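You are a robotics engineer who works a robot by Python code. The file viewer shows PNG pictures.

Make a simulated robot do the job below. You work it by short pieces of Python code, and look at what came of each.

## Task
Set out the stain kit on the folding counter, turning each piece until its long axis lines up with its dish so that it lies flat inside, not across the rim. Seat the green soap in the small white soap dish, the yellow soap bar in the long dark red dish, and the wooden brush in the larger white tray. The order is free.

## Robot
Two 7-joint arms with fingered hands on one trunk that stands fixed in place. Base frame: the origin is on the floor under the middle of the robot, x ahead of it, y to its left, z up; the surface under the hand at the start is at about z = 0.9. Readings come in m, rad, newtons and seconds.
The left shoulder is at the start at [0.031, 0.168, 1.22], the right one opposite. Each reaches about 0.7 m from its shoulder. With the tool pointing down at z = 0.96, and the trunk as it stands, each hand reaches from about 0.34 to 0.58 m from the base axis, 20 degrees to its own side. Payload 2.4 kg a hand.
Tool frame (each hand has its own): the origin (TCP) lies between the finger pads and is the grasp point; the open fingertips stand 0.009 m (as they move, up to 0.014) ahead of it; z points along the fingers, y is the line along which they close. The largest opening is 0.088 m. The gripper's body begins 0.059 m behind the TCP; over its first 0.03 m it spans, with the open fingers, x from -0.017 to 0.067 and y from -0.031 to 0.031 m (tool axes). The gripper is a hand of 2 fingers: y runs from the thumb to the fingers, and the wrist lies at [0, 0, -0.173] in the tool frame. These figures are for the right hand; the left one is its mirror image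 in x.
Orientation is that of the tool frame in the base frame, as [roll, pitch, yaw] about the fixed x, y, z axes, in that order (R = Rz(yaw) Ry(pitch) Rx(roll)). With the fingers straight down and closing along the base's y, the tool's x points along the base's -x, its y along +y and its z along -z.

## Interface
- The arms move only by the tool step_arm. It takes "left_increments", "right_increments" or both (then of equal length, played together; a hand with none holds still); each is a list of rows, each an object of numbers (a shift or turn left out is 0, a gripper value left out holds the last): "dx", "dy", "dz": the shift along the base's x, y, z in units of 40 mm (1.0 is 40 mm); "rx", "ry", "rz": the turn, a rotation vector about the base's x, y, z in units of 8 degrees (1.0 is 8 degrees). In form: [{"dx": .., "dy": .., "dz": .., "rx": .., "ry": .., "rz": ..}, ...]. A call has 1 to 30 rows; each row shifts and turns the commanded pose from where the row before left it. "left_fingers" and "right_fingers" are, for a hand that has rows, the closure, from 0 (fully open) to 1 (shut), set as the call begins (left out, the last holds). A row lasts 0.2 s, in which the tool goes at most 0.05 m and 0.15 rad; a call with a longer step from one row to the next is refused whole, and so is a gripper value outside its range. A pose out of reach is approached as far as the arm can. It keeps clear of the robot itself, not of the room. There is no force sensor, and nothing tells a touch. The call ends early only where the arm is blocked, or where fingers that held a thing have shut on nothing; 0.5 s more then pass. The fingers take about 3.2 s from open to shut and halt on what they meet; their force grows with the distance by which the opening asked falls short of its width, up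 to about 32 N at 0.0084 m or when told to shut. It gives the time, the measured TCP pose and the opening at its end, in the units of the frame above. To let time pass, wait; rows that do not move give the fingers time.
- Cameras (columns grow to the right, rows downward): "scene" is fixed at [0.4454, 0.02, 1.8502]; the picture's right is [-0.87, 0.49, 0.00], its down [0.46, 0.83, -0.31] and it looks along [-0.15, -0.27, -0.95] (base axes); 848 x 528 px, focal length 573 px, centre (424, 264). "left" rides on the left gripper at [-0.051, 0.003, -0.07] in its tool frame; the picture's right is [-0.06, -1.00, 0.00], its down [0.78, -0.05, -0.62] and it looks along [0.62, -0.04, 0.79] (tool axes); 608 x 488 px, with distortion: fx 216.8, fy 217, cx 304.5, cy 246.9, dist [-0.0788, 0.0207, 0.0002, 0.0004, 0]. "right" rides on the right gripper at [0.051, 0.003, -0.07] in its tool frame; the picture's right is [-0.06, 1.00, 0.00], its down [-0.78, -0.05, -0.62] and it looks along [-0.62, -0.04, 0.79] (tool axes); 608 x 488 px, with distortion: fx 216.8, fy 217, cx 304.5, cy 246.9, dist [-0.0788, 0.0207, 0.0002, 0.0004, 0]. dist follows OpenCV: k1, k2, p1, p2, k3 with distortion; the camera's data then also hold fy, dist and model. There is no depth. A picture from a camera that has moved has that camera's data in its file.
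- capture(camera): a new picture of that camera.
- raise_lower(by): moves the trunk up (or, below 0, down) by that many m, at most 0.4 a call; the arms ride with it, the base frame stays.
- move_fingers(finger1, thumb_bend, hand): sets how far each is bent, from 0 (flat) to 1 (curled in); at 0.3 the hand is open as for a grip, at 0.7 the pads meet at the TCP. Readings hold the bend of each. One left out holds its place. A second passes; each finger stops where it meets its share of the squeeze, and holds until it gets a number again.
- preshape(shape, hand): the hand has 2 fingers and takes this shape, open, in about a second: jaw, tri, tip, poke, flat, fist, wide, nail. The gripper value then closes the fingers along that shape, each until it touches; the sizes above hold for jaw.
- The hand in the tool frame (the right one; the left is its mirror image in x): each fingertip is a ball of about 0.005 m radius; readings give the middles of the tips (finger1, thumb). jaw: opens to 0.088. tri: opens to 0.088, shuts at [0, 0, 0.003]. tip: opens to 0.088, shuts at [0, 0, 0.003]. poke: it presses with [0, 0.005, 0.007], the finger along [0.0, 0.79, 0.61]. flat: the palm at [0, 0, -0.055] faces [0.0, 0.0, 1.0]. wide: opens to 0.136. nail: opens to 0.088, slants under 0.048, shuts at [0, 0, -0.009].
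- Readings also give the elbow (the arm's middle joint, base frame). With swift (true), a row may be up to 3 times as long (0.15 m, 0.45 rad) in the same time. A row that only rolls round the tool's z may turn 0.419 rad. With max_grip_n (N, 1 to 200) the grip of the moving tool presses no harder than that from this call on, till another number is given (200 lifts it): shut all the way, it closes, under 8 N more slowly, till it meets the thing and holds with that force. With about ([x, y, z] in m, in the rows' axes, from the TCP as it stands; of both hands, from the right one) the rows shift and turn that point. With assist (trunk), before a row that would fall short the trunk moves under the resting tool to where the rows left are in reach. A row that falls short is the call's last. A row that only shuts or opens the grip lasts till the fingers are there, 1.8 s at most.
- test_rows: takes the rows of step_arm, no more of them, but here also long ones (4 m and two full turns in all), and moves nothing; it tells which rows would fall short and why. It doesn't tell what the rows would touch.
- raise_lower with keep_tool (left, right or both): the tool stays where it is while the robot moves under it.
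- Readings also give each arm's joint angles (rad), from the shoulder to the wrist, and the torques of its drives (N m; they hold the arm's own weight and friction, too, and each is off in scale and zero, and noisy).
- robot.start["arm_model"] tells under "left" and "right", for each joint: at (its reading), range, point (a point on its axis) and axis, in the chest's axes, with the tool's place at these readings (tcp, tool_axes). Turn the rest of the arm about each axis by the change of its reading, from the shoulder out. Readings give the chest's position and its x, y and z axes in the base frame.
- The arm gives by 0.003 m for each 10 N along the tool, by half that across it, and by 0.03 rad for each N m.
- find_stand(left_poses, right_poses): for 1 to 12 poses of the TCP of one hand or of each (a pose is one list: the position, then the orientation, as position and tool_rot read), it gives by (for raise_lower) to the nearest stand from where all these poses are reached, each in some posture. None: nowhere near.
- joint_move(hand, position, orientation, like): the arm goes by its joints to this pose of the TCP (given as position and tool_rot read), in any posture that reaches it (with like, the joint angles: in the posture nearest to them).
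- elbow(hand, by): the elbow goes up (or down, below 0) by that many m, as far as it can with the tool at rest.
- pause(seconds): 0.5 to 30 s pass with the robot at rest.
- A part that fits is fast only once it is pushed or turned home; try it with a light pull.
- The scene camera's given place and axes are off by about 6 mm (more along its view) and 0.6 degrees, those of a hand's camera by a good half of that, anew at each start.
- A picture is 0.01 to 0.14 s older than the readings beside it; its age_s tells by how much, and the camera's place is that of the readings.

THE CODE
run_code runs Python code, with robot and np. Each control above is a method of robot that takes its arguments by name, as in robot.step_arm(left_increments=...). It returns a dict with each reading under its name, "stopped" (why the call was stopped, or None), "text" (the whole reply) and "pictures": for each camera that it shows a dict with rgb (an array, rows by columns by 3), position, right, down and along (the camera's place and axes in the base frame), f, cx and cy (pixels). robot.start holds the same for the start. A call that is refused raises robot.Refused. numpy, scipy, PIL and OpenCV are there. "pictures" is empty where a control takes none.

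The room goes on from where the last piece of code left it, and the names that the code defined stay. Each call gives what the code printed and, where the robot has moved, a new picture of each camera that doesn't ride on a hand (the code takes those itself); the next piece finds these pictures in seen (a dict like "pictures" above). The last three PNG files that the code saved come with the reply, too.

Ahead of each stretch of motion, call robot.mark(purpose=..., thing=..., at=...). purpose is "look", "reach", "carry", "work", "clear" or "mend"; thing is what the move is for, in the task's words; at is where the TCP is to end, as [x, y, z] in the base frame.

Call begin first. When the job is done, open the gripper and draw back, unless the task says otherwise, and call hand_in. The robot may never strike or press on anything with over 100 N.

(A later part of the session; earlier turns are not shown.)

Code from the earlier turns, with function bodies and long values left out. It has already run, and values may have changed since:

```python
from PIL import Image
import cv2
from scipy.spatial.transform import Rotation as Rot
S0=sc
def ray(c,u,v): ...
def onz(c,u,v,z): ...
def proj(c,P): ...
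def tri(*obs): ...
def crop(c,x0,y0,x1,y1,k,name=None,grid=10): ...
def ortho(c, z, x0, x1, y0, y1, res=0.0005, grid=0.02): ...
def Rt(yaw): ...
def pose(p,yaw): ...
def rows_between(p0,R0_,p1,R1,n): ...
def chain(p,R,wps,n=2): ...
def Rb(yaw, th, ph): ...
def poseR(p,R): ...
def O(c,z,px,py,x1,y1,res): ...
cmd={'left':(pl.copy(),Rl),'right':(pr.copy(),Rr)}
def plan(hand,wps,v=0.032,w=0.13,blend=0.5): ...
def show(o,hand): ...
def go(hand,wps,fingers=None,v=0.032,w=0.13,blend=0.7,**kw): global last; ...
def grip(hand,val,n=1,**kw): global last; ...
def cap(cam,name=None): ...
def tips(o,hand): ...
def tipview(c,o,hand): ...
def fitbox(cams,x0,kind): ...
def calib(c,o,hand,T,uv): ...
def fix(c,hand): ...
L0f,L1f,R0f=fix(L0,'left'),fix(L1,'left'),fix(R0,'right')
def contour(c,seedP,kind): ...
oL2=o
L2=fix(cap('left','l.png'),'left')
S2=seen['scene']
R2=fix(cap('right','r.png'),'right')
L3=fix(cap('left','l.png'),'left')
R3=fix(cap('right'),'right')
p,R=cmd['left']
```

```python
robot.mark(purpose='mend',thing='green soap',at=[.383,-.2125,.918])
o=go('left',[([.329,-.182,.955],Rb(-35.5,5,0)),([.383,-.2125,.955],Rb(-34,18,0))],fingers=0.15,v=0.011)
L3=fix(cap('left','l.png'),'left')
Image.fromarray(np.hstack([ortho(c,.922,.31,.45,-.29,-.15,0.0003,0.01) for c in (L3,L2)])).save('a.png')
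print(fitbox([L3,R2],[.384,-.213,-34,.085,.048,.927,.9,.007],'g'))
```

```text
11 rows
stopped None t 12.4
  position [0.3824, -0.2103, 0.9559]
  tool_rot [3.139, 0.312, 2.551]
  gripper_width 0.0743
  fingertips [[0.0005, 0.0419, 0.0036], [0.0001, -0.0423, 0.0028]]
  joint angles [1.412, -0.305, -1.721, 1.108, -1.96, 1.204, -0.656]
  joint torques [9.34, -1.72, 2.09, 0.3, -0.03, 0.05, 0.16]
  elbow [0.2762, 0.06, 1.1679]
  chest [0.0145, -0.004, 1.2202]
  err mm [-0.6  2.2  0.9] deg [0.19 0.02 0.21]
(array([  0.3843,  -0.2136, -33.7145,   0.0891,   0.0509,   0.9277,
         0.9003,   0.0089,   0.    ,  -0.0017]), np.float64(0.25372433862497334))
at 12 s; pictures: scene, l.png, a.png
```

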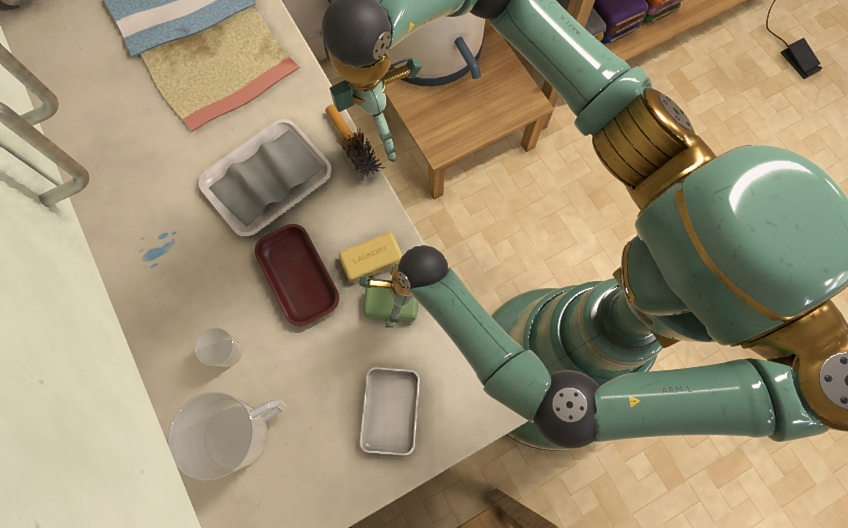

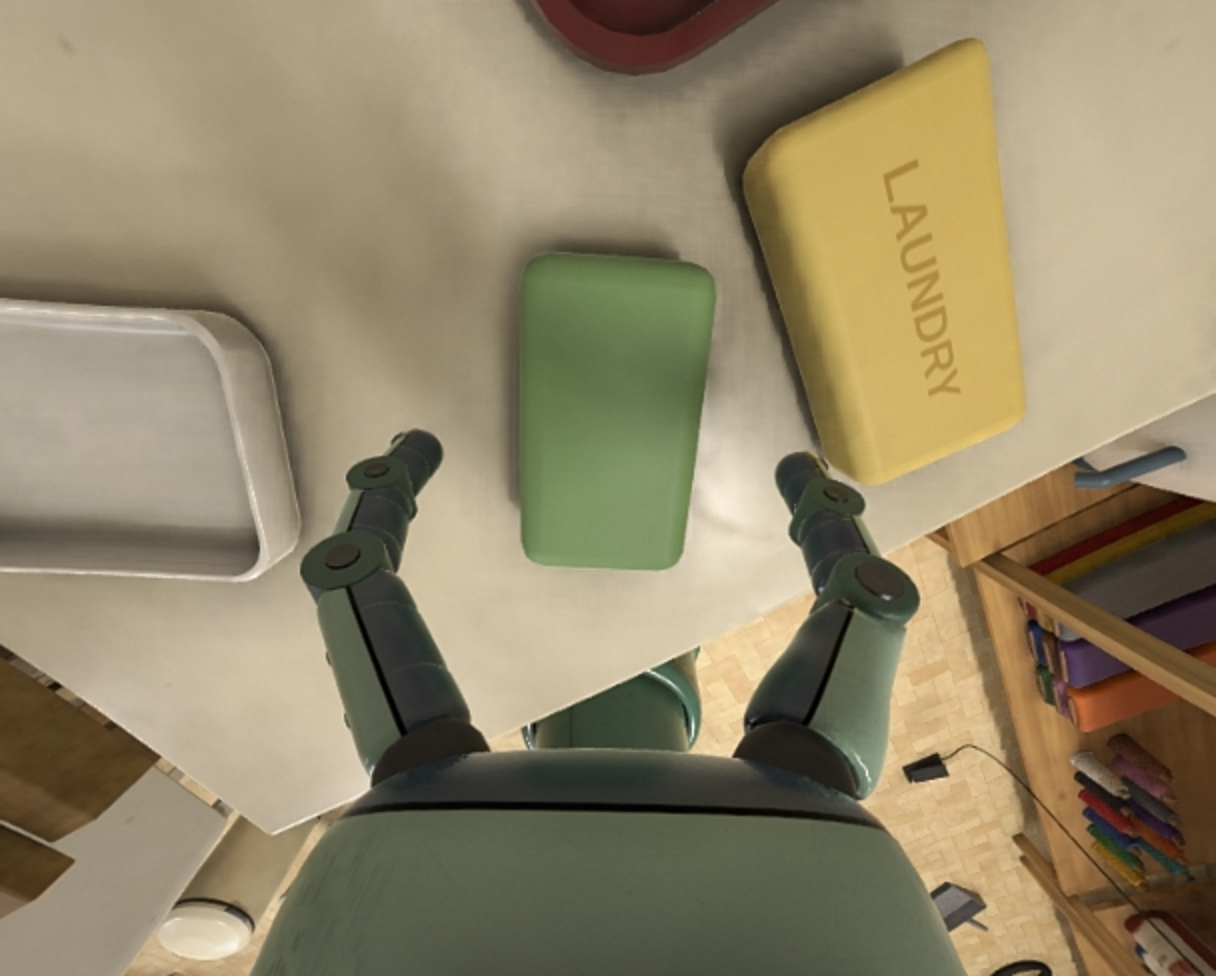

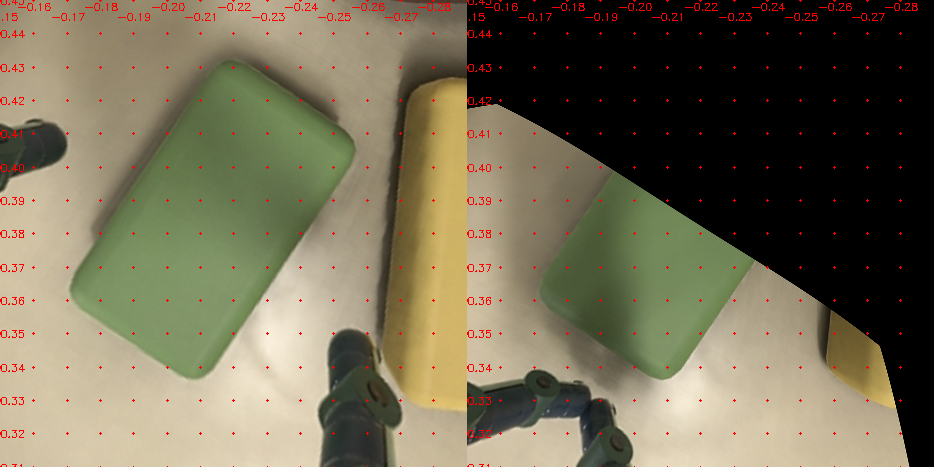

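```python
robot.mark(purpose='reach',thing='green soap',at=[.3835,-.213,.917])
o=go('left',[([.3838,-.2145,.9165],Rb(-33.8,18,0))],v=0.018)
L4=fix(cap('left','a.png'),'left')
f=fitbox([L4,fix(cap('right'),'right')],[.384,-.213,-34,.089,.051,.927,.9,.008],'g'); print(f)
ct=contour(L4,[.384,-.213,.927],'g'); P=np.array([onz(L4,*q,.922)[:2] for q in ct]); rect=cv2.minAreaRect((P*1000).astype(np.float32)); print(rect)
if o and np.linalg.norm(np.array(rect[0])-[384.3,-213.6])<5:
    o=grip('left',1.0,max_grip_n=8); oL5=o
    L5=fix(cap('left','l.png'),'left')
```

```text
4 rows
stopped None t 13.4
  position [0.3829, -0.2134, 0.9158]
  tool_rot [3.138, 0.312, 2.55]
  gripper_width 0.0743
  fingertips [[0.0005, 0.0419, 0.0036], [0.0001, -0.0423, 0.0028]]
  joint angles [1.33, -0.342, -1.777, 1.005, -1.997, 1.127, -0.684]
  joint torques [8.41, -1.9, 1.92, 0.67, -0.02, -0.04, 0.16]
  elbow [0.2658, 0.0521, 1.1486]
  chest [0.0144, -0.0042, 1.2202]
  err mm [-0.9  1.1 -0.7] deg [ 0.23 -0.01 -0.03]
(array([  0.3826,  -0.2132, -34.0883,   2.5103,   2.4756,   0.9198,
         0.9195,   1.2088,   0.    ,  -0.    ]), np.float64(2.5333068975896822e-08))
((382.8103942871094, -213.52098083496094), (50.07082748413086, 88.3759994506836), 55.848487854003906)
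stopped None t 16.1
  position [0.3828, -0.2133, 0.916]
  tool_rot [3.136, 0.312, 2.55]
  gripper_width 0.0432
  fingertips [[0.0002, 0.0218, 0.0036], [0.0, -0.0361, 0.0034]]
  joint angles [1.33, -0.342, -1.777, 1.005, -1.997, 1.129, -0.682]
  joint torques [8.81, -2.11, 2.01, 0.22, 0.0, 0.05, 0.13]
  elbow [0.2658, 0.0521, 1.1486]
  chest [0.0144, -0.0042, 1.2202]
  err mm [-1.   1.2 -0.5] deg [ 0.32 -0.07  0.  ]
at 16 s; pictures: scene, a.png, l.png
```

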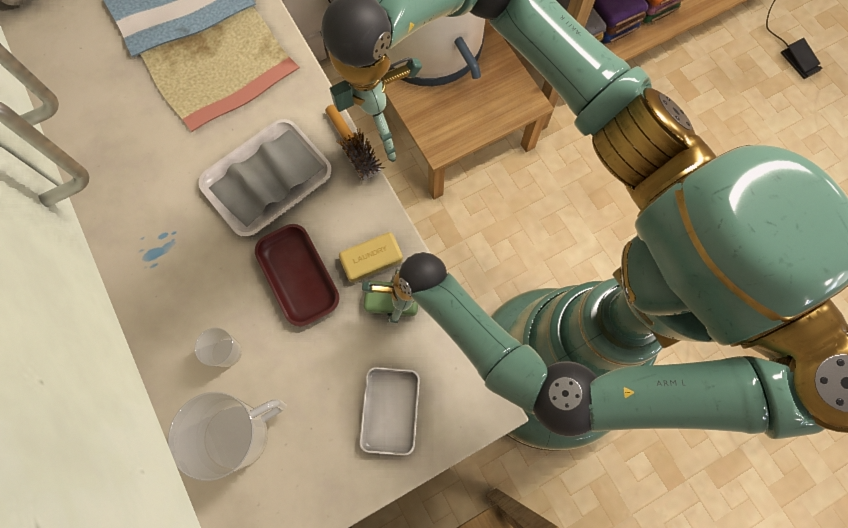

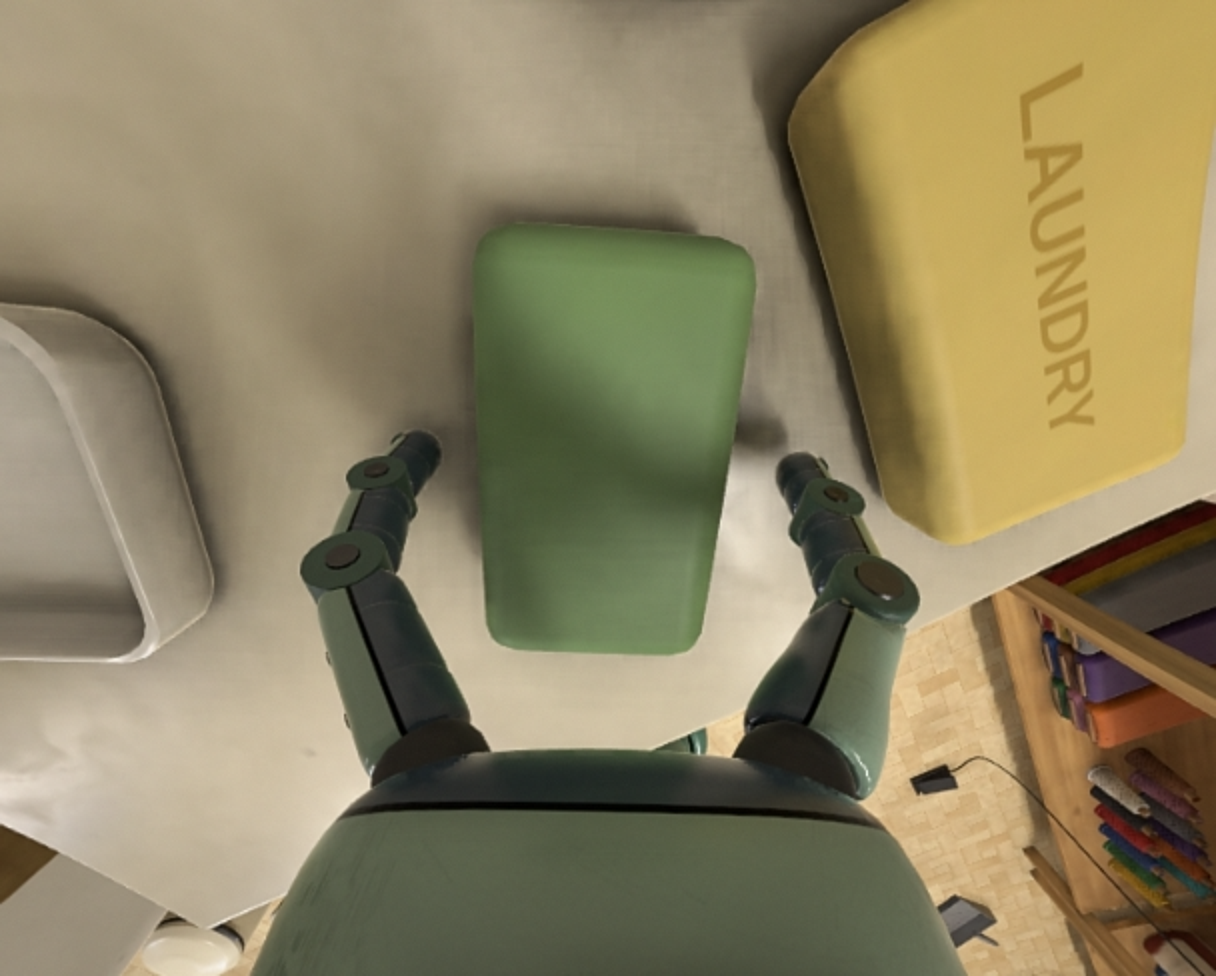

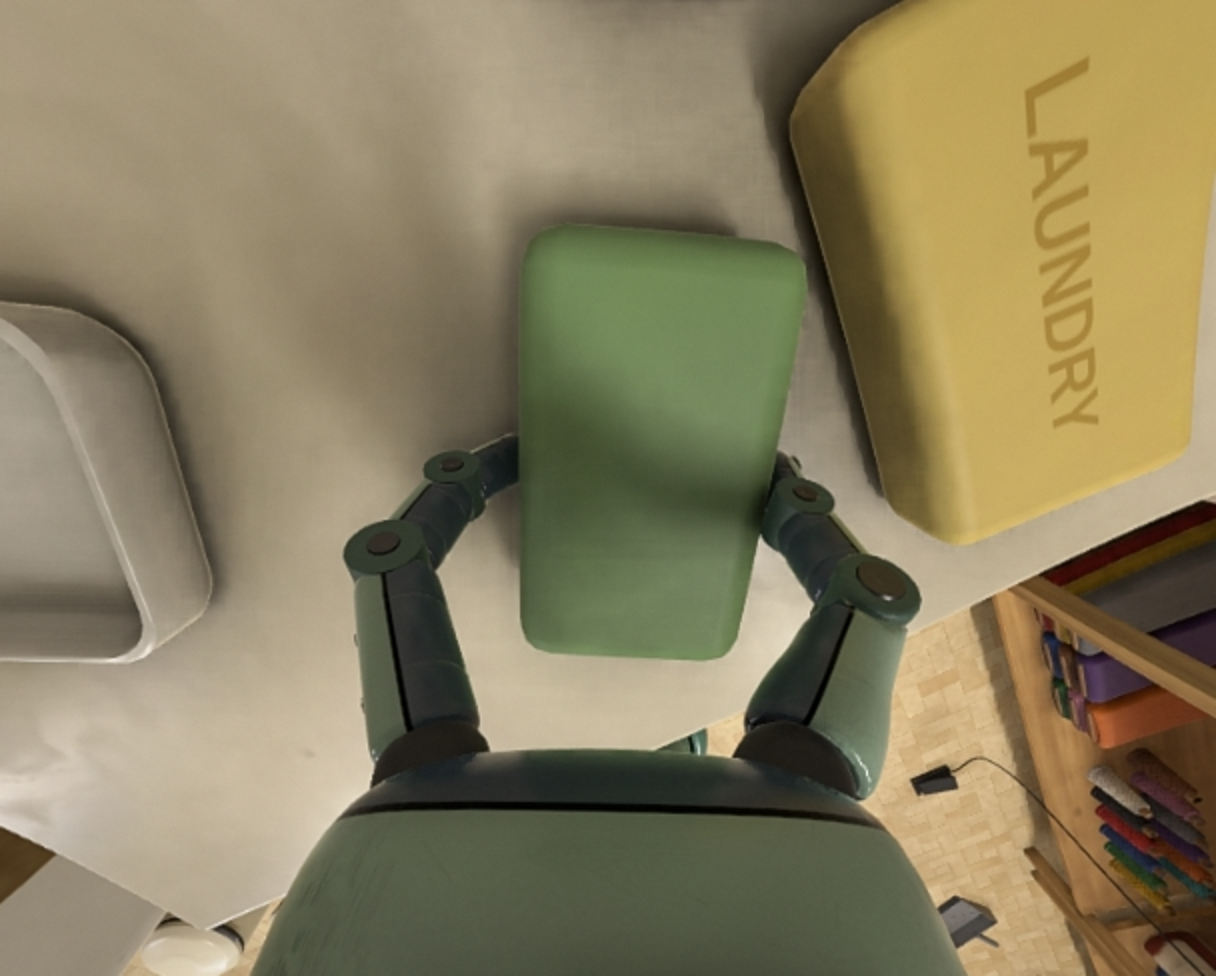

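```python
def rectof(c,seed,kind,z):
    ct=contour(c,seed,kind); P=np.array([onz(c,*q,z)[:2] for q in ct]); return cv2.minAreaRect((P*1000).astype(np.float32))
print(rectof(L5,[.38,-.22,.927],'g',.922), oL5['left_bend'])
def toolpt(c,o,hand,u,v,x):
    R=Rot.from_euler('xyz',o[hand+'_tool_rot']); a,d=ray(c,u,v); a=R.inv().apply(a-o[hand+'_position']); d=R.inv().apply(d)
    return a+d*(x-a[0])/d[0]
for uv,x in (((452,464),-.0065),((382,542),-.008),((806,494),-.0065),((880,580),-.008)): print(toolpt(L5,oL5,'left',uv[0]/2-.25,uv[1]/2-.25,x))
robot.mark(purpose='carry',thing='green soap',at=[.464,-.058,.92])
o=go('left',[([.3838,-.2135,.965],Rb(-33.8,18,0)),([.464,-.058,.962],Rb(56.3,18,0))],v=0.022,w=0.12); oL6=o
L6=fix(cap('left','l.png'),'left'); R6=fix(cap('right','r.png'),'right')
Image.fromarray(np.hstack([ortho(c,.92,.38,.55,-.15,.03,0.0003,0.01) for c in (L6,L3)])).save('a.png')
```

```text
((377.52154541015625, -220.6254425048828), (52.56271743774414, 89.72472381591797), 54.81592559814453) [0.55, 0.44]
[-0.0065  0.0282 -0.0107]
[-0.008   0.0319 -0.0331]
[-0.0065 -0.0374 -0.0149]
[-0.008  -0.0401 -0.0368]
17 rows
stopped None t 20.0
  position [0.4628, -0.0562, 0.9622]
  tool_rot [3.139, 0.315, -2.161]
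  gripper_width 0.0431
  fingertips [[0.0002, 0.0218, 0.0036], [0.0, -0.0361, 0.0034]]
  joint angles [1.435, -0.124, -1.651, 0.951, -1.96, 1.574, 0.524]
  joint torques [11.33, -1.32, 2.13, 0.44, -0.03, 0.23, 0.03]
  elbow [0.2919, 0.1063, 1.1692]
  chest [0.0148, -0.0037, 1.2202]
  err mm [-1.2  1.8  0.2] deg [ 0.12  0.09 -0.07]
at 20 s; pictures: scene, l.png, r.png, a.png
```

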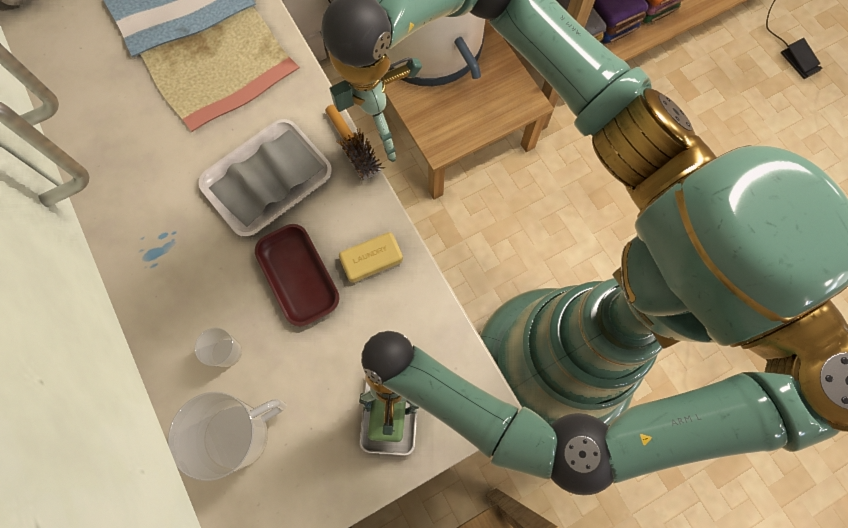

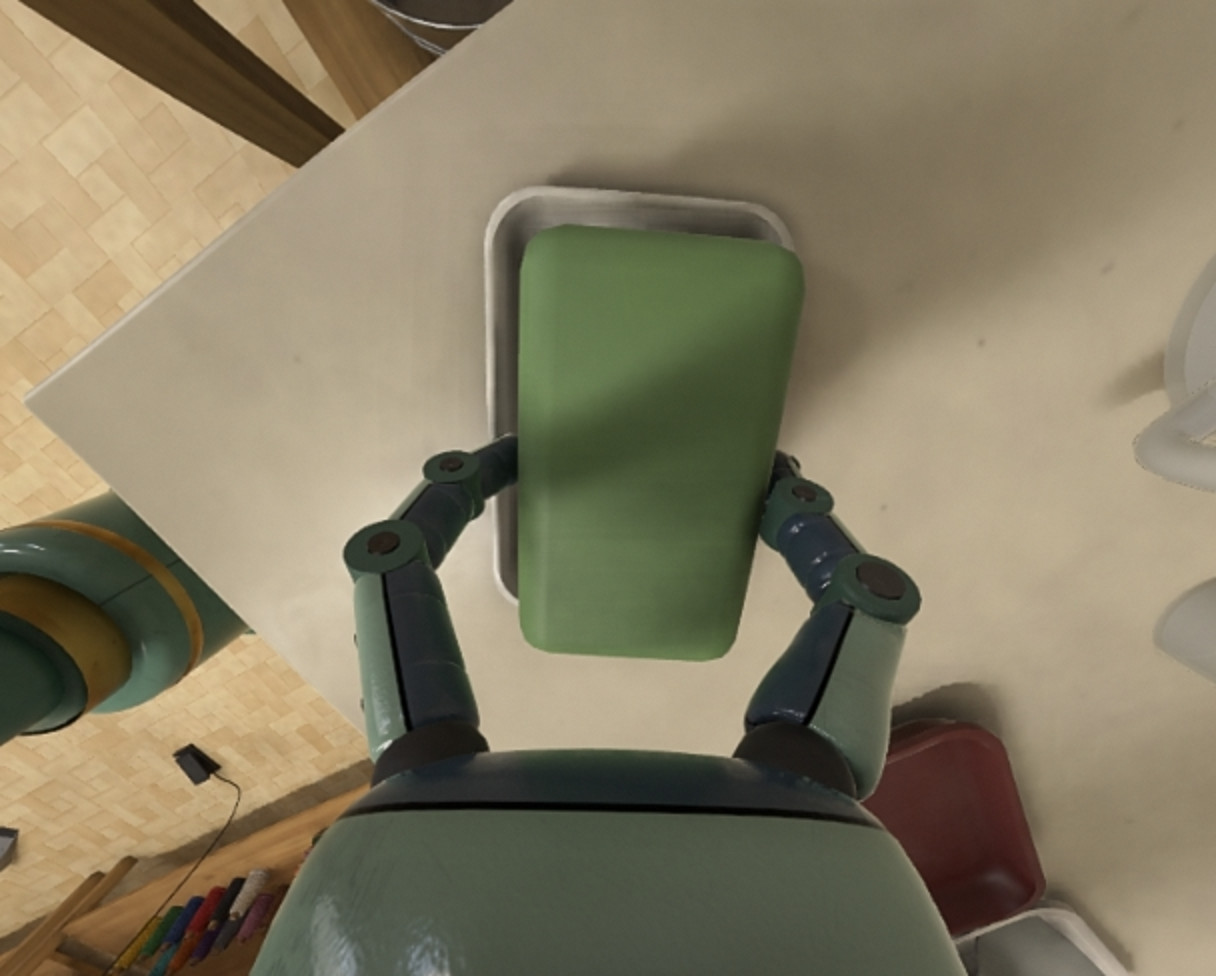

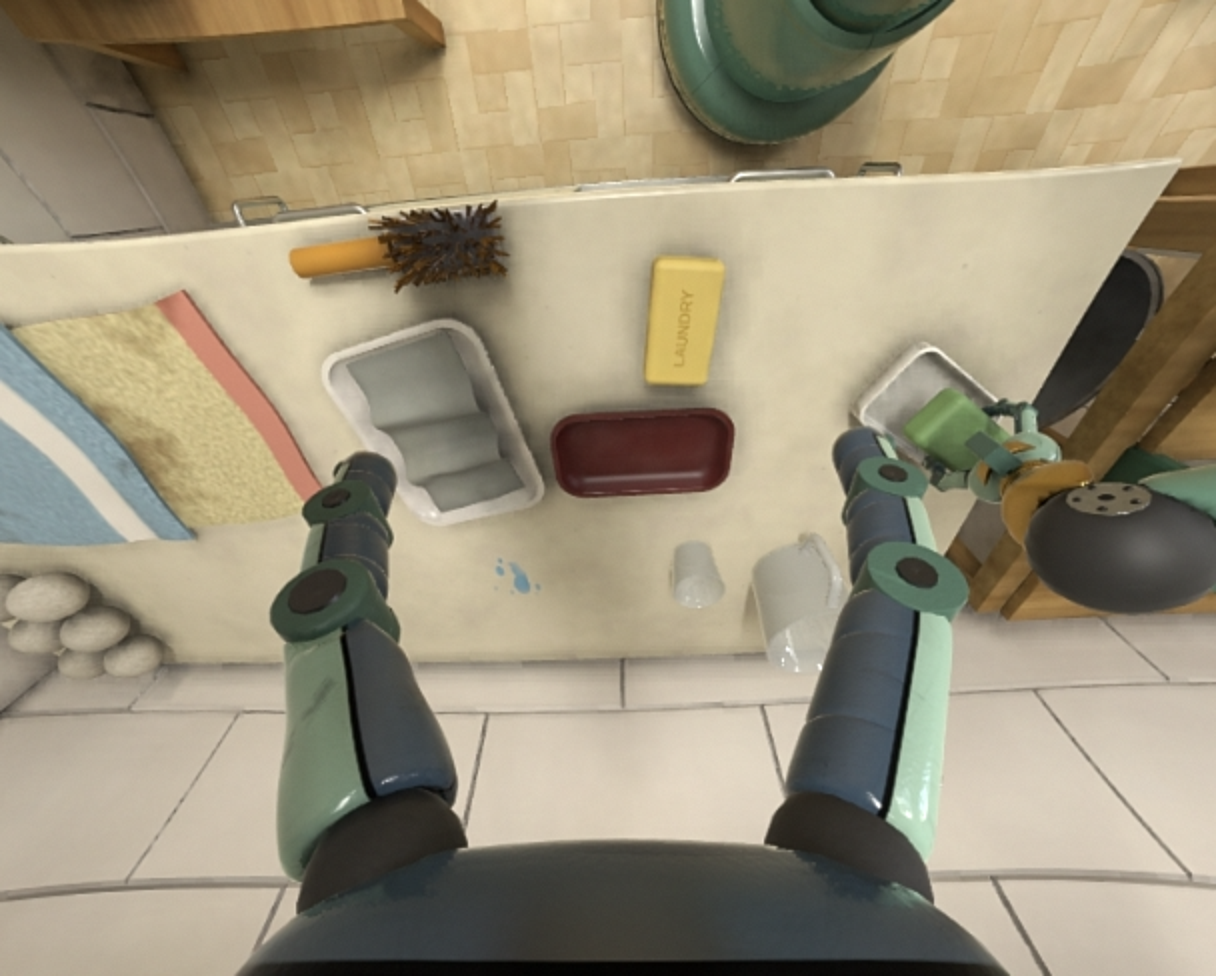

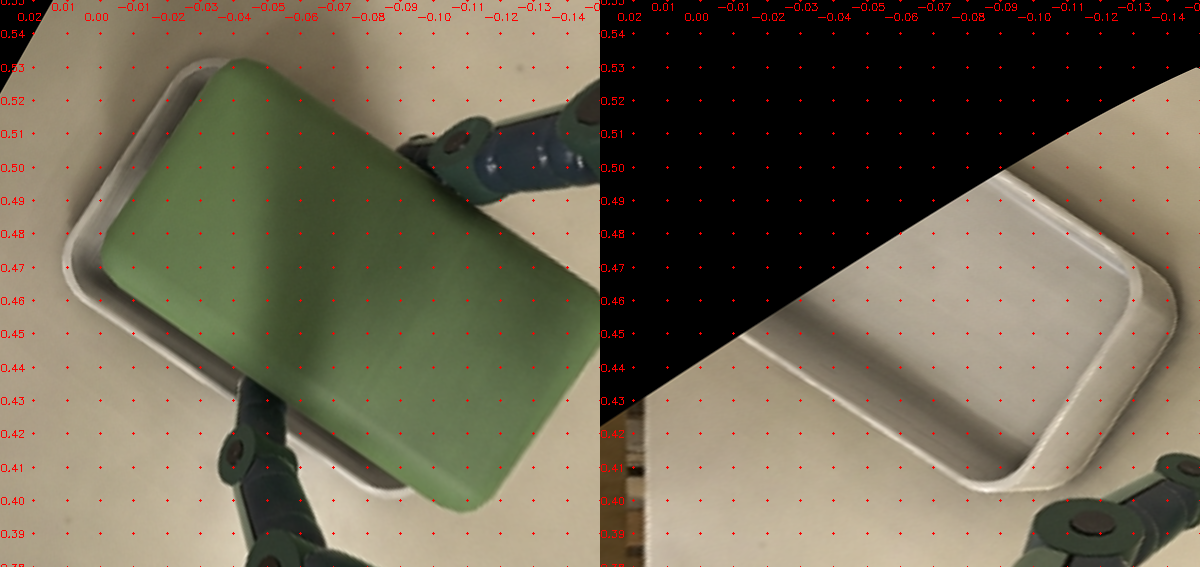

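```python
o=go('left',[([.4651,-.0600,.945],Rb(57.5,18,0)),([.4651,-.0600,.9192],Rb(57.5,18,0))],v=0.012); oL7=o
L7=fix(cap('left','l.png'),'left')
Image.fromarray(np.hstack([ortho(c,.92,.38,.55,-.15,.03,0.0003,0.01) for c in (L7,L6)])).save('a.png')
```

```text
6 rows
stopped None t 21.6
  position [0.4624, -0.0601, 0.9217]
  tool_rot [-3.141, 0.315, -2.139]
  gripper_width 0.0431
  fingertips [[0.0002, 0.0218, 0.0036], [0.0, -0.0361, 0.0034]]
  joint angles [1.349, -0.188, -1.695, 0.801, -1.998, 1.48, 0.501]
  joint torques [9.71, -1.79, 1.44, -0.01, 0.18, 0.16, 0.09]
  elbow [0.2832, 0.0917, 1.1525]
  chest [0.0146, -0.0038, 1.2202]
  err mm [-2.7 -0.1  2.5] deg [ 0.02 -0.05 -0.07]
at 22 s; pictures: scene, l.png, a.png
```

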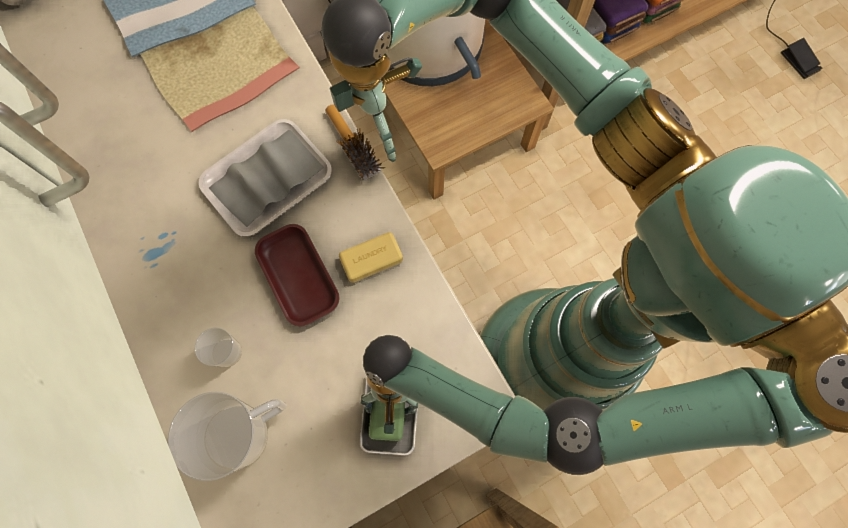

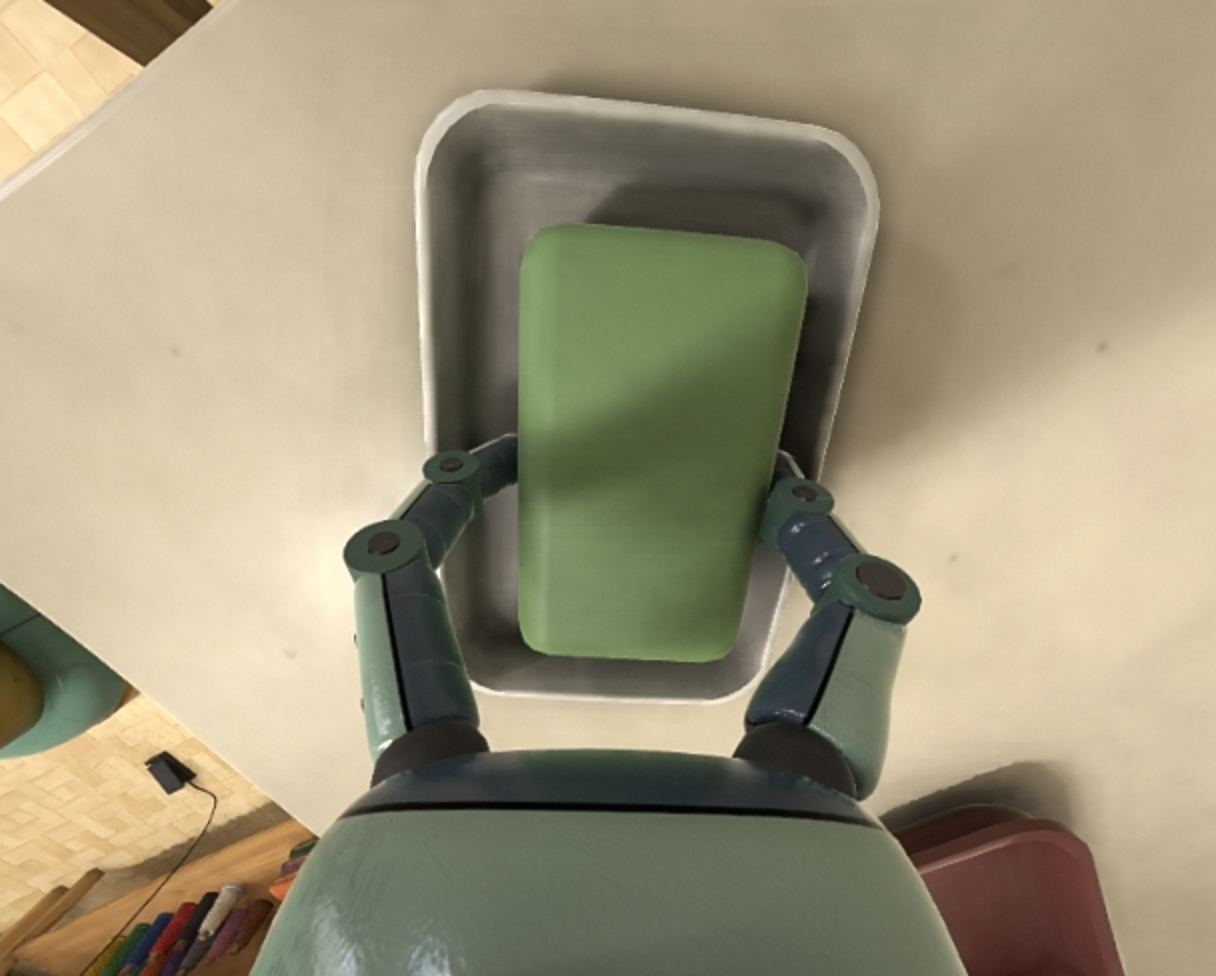

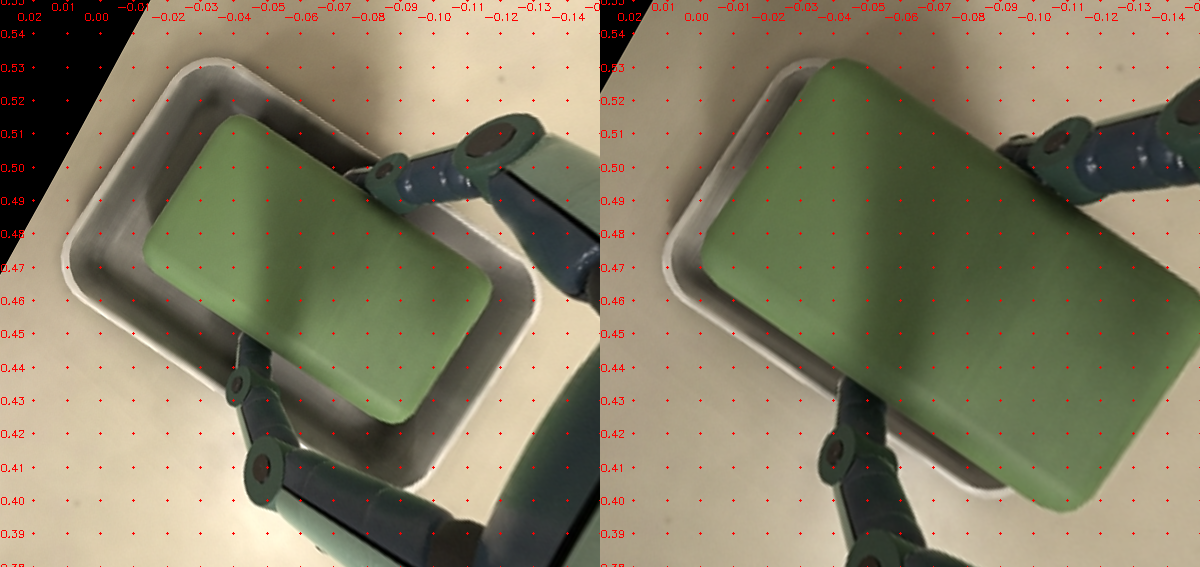

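```python
robot.mark(purpose='clear',thing='green soap',at=[.36,.12,1.08])
o=robot.move_fingers(finger1=0.49,thumb_bend=0.415,hand='left'); show(o,'left'); print(o['left_bend'])
L8=fix(cap('left','l.png'),'left')
```

```text
stopped None t 22.7
  position [0.4628, -0.0598, 0.9219]
  tool_rot [3.14, 0.317, -2.14]
  gripper_width 0.0501
  fingertips [[0.0003, 0.0274, 0.002], [0.0, -0.0384, 0.0025]]
  joint angles [1.349, -0.19, -1.695, 0.796, -1.997, 1.482, 0.497]
  joint torques [9.39, -1.77, 1.44, -0.27, 0.04, 0.13, 0.08]
  elbow [0.2832, 0.0917, 1.1525]
  chest [0.0146, -0.0038, 1.2202]
  err mm [-2.3  0.2  2.7] deg [ 0.18 -0.01 -0.08]
[0.51, 0.43]
at 23 s; pictures: scene, l.png
```

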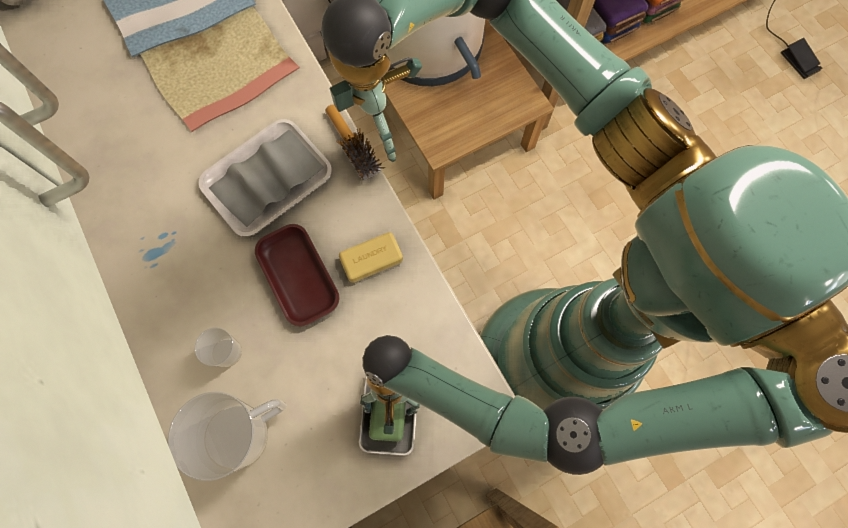

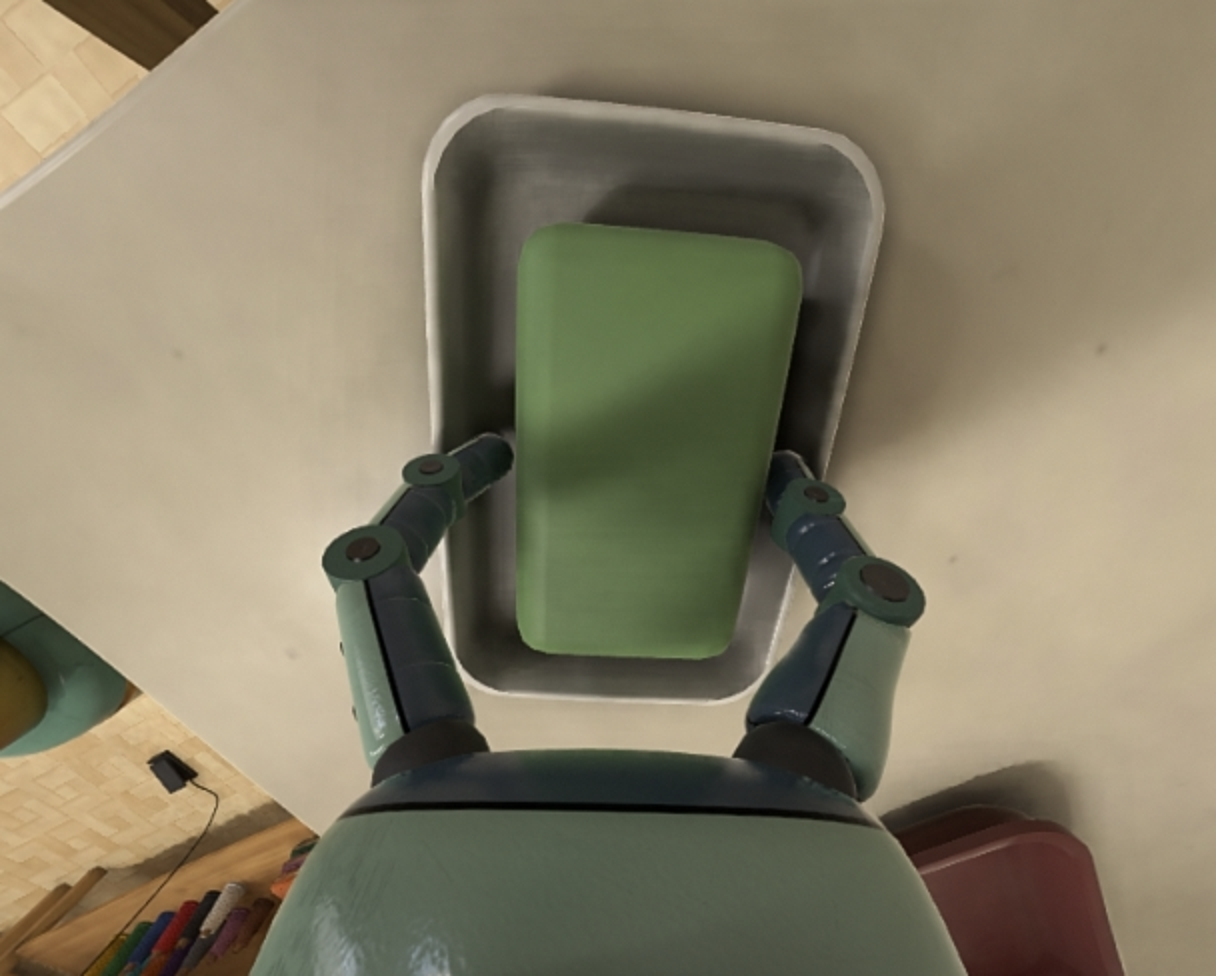

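```python
fy=fitbox([L3,R6,L0f,S0],[.376,-.301,-5,.1,.053,.93,.9,.008],'y'); print(fy)
robot.mark(purpose='clear',thing='green soap',at=[.41,.06,1.06])
o=go('left',[([.464,-.0595,.96],Rb(57.5,18,0))],v=0.018)
o=go('left',[([.41,.06,1.06],Rb(40,10,0))],fingers=0.0)
Y=fy[0]
robot.mark(purpose='reach',thing='yellow soap bar',at=[float(Y[0]),float(Y[1]),.92])
o=go('right',[([Y[0],Y[1],1.01],Y[2]),([Y[0],Y[1],.97],Y[2])],fingers=0.12); oR9=o
R9=fix(cap('right','r.png'),'right')
print(fitbox([R9,L3,R6],[.376,-.301,-5,.1,.053,.93,.9,.008],'y'), rectof(R9,[.376,-.301,.93],'y',.925))
Image.fromarray(np.hstack([ortho(c,.924,.31,.56,-.44,-.23,0.0004,0.01) for c in (R9,R6)])).save('a.png')
Image.fromarray(tipview(R9,o,'right')).save('b.png')
```

```text
(array([ 0.3761, -0.3015, -5.6117,  0.0993,  0.0528,  0.9281,  0.898 ,
        0.008 , -0.0005, -0.0002,  0.0013, -0.0019,  0.0042,  0.0021]), np.float64(0.28455134885320077))
4 rows
stopped None t 24.0
  position [0.4631, -0.0583, 0.9622]
  tool_rot [3.14, 0.317, -2.14]
  gripper_width 0.051
  fingertips [[0.0002, 0.0273, 0.004], [0.0, -0.0384, 0.0025]]
  joint angles [1.431, -0.14, -1.656, 0.927, -1.958, 1.571, 0.536]
  joint torques [10.42, -0.99, 1.68, 0.03, -0.04, 0.16, 0.08]
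  elbow [0.2874, 0.103, 1.1692]
  chest [0.0147, -0.0037, 1.2202]
  err mm [-0.9  1.2  2.2] deg [ 0.18 -0.01 -0.08]
7 rows
stopped None t 26.3
  position [0.4087, 0.0627, 1.0608]
  tool_rot [3.135, 0.176, -2.44]
  gripper_width 0.0881
  fingertips [[-0.0004, 0.0493, 0.0041], [0.0, -0.0506, 0.0025]]
  joint angles [1.574, 0.497, -1.47, 1.77, -1.754, 1.726, 0.38]
  joint torques [9.39, 0.03, 2.68, 0.14, 0.01, 0.09, 0.09]
  elbow [0.2835, 0.2737, 1.2146]
  chest [0.0152, -0.0012, 1.2203]
  err mm [-1.3  2.7  0.8] deg [0.34 0.18 0.26]
10 rows
stopped None t 28.9
  position [0.3739, -0.3011, 0.9701]
  tool_rot [-3.141, 0.0, 3.05]
  gripper_width 0.0776
  fingertips [[-0.0003, 0.0444, 0.0041], [0.0004, -0.0444, 0.0034]]
  joint angles [1.765, 1.168, -2.042, 1.768, -1.581, 1.234, 2.253]
  joint torques [7.18, -0.47, 3.31, 0.43, 0.05, 0.03, 0.04]
  elbow [0.1595, -0.4083, 1.227]
  chest [0.0165, -0.0001, 1.221]
  err mm [-2.2  0.4  0.1] deg [-0.03  0.    0.36]
(array([ 0.3766, -0.3023, -5.5557,  0.0978,  0.053 ,  0.9316,  0.9058,
        0.0078, -0.0001, -0.0037,  0.0016, -0.0003]), np.float64(0.36039141368458283)) ((377.638916015625, -302.51251220703125), (53.97922897338867, 100.29181671142578), 84.27383422851562)
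at 29 s; pictures: scene, r.png, a.png, b.png
```

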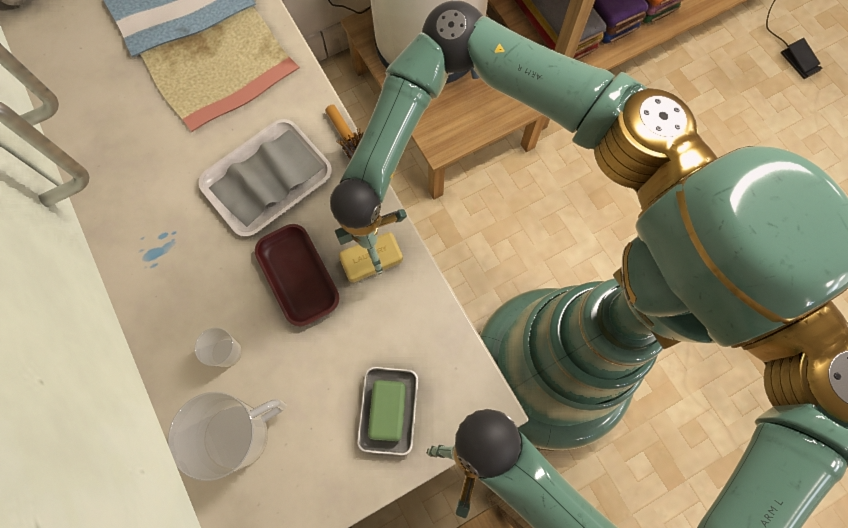

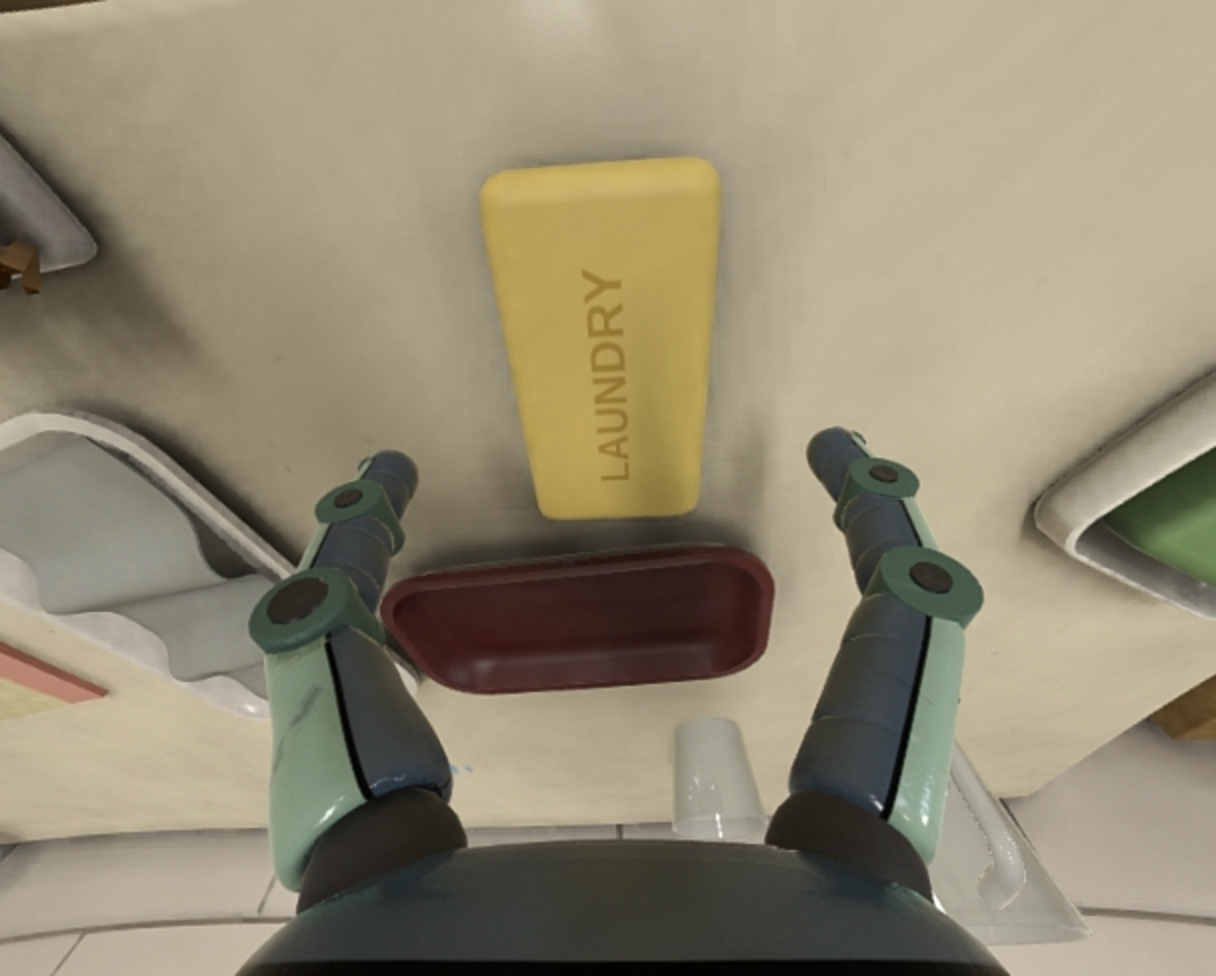

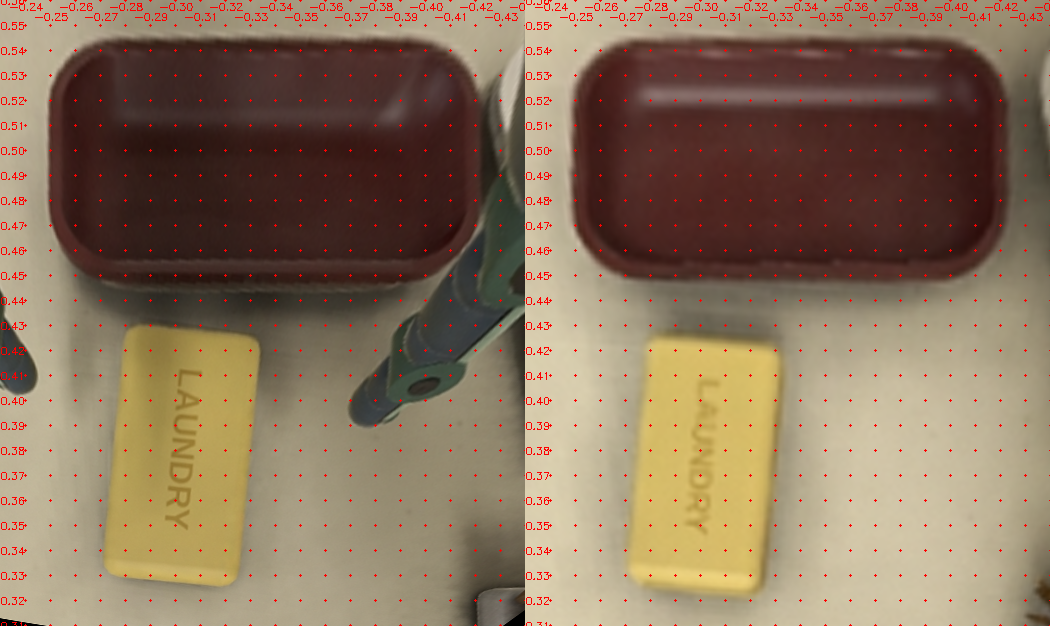

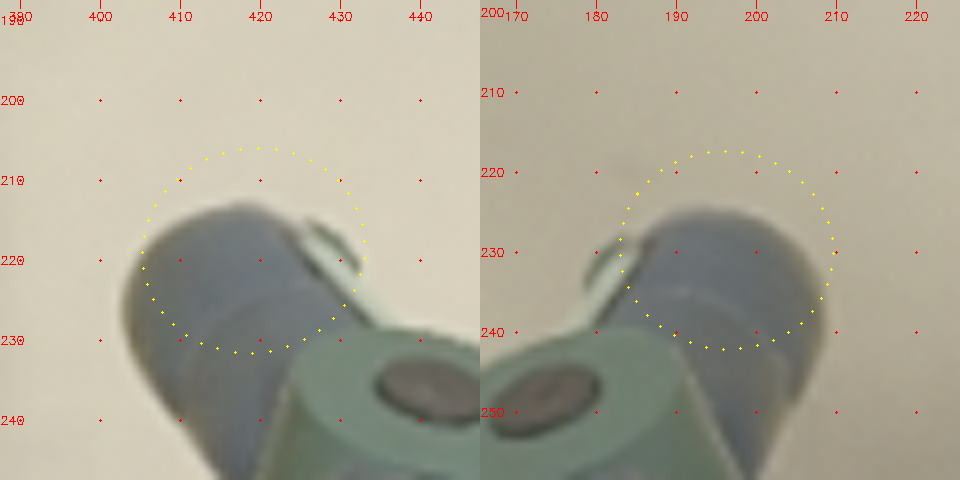

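```python
robot.mark(purpose='reach',thing='yellow soap bar',at=[.3767,-.3023,.919])
o=go('right',[([.3767,-.3023,.919],-5.7)],v=0.02)
R10=fix(cap('right','a.png'),'right'); rect=rectof(R10,[.376,-.301,.93],'y',.925); print(rect)
if o and np.linalg.norm(np.array(rect[0])-[376.7,-302.3])<6:
    o=grip('right',1.0,max_grip_n=9); oR11=o
    R11=fix(cap('right','r.png'),'right'); print(rectof(R11,[.376,-.301,.93],'y',.925),o['right_bend'])
```

```text
5 rows
stopped None t 31.1
  position [0.3745, -0.3006, 0.9208]
  tool_rot [-3.141, 0.0, 3.05]
  gripper_width 0.0776
  fingertips [[-0.0003, 0.0444, 0.0041], [0.0004, -0.0444, 0.0034]]
  joint angles [1.632, 1.114, -2.061, 1.693, -1.63, 1.098, 2.258]
  joint torques [6.92, 0.12, 3.08, 0.36, 0.07, 0.01, 0.03]
  elbow [0.1724, -0.4016, 1.2083]
  chest [0.0165, -0.0001, 1.221]
  err mm [-2.2  1.7  1.8] deg [-0.03  0.    0.45]
((379.4462890625, -302.2044982910156), (54.64421463012695, 104.84085845947266), 84.46961212158203)
stopped None t 33.2
  position [0.374, -0.3006, 0.9204]
  tool_rot [-3.14, -0.004, 3.041]
  gripper_width 0.049
  fingertips [[-0.0003, 0.0279, 0.0032], [0.0001, -0.0322, 0.0027]]
  joint angles [1.63, 1.114, -2.061, 1.695, -1.63, 1.098, 2.265]
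  joint torques [6.94, 0.14, 3.15, 0.38, 0.02, 0.0, 0.05]
  elbow [0.1714, -0.3993, 1.2101]
  chest [0.0166, -0.0001, 1.221]
  err mm [-2.7  1.7  1.4] deg [-0.07  0.24 -0.06]
((378.78765869140625, -304.01531982421875), (54.06975173950195, 103.4110336303711), 84.54334259033203) [0.49, 0.46]
at 33 s; pictures: scene, a.png, r.png
```

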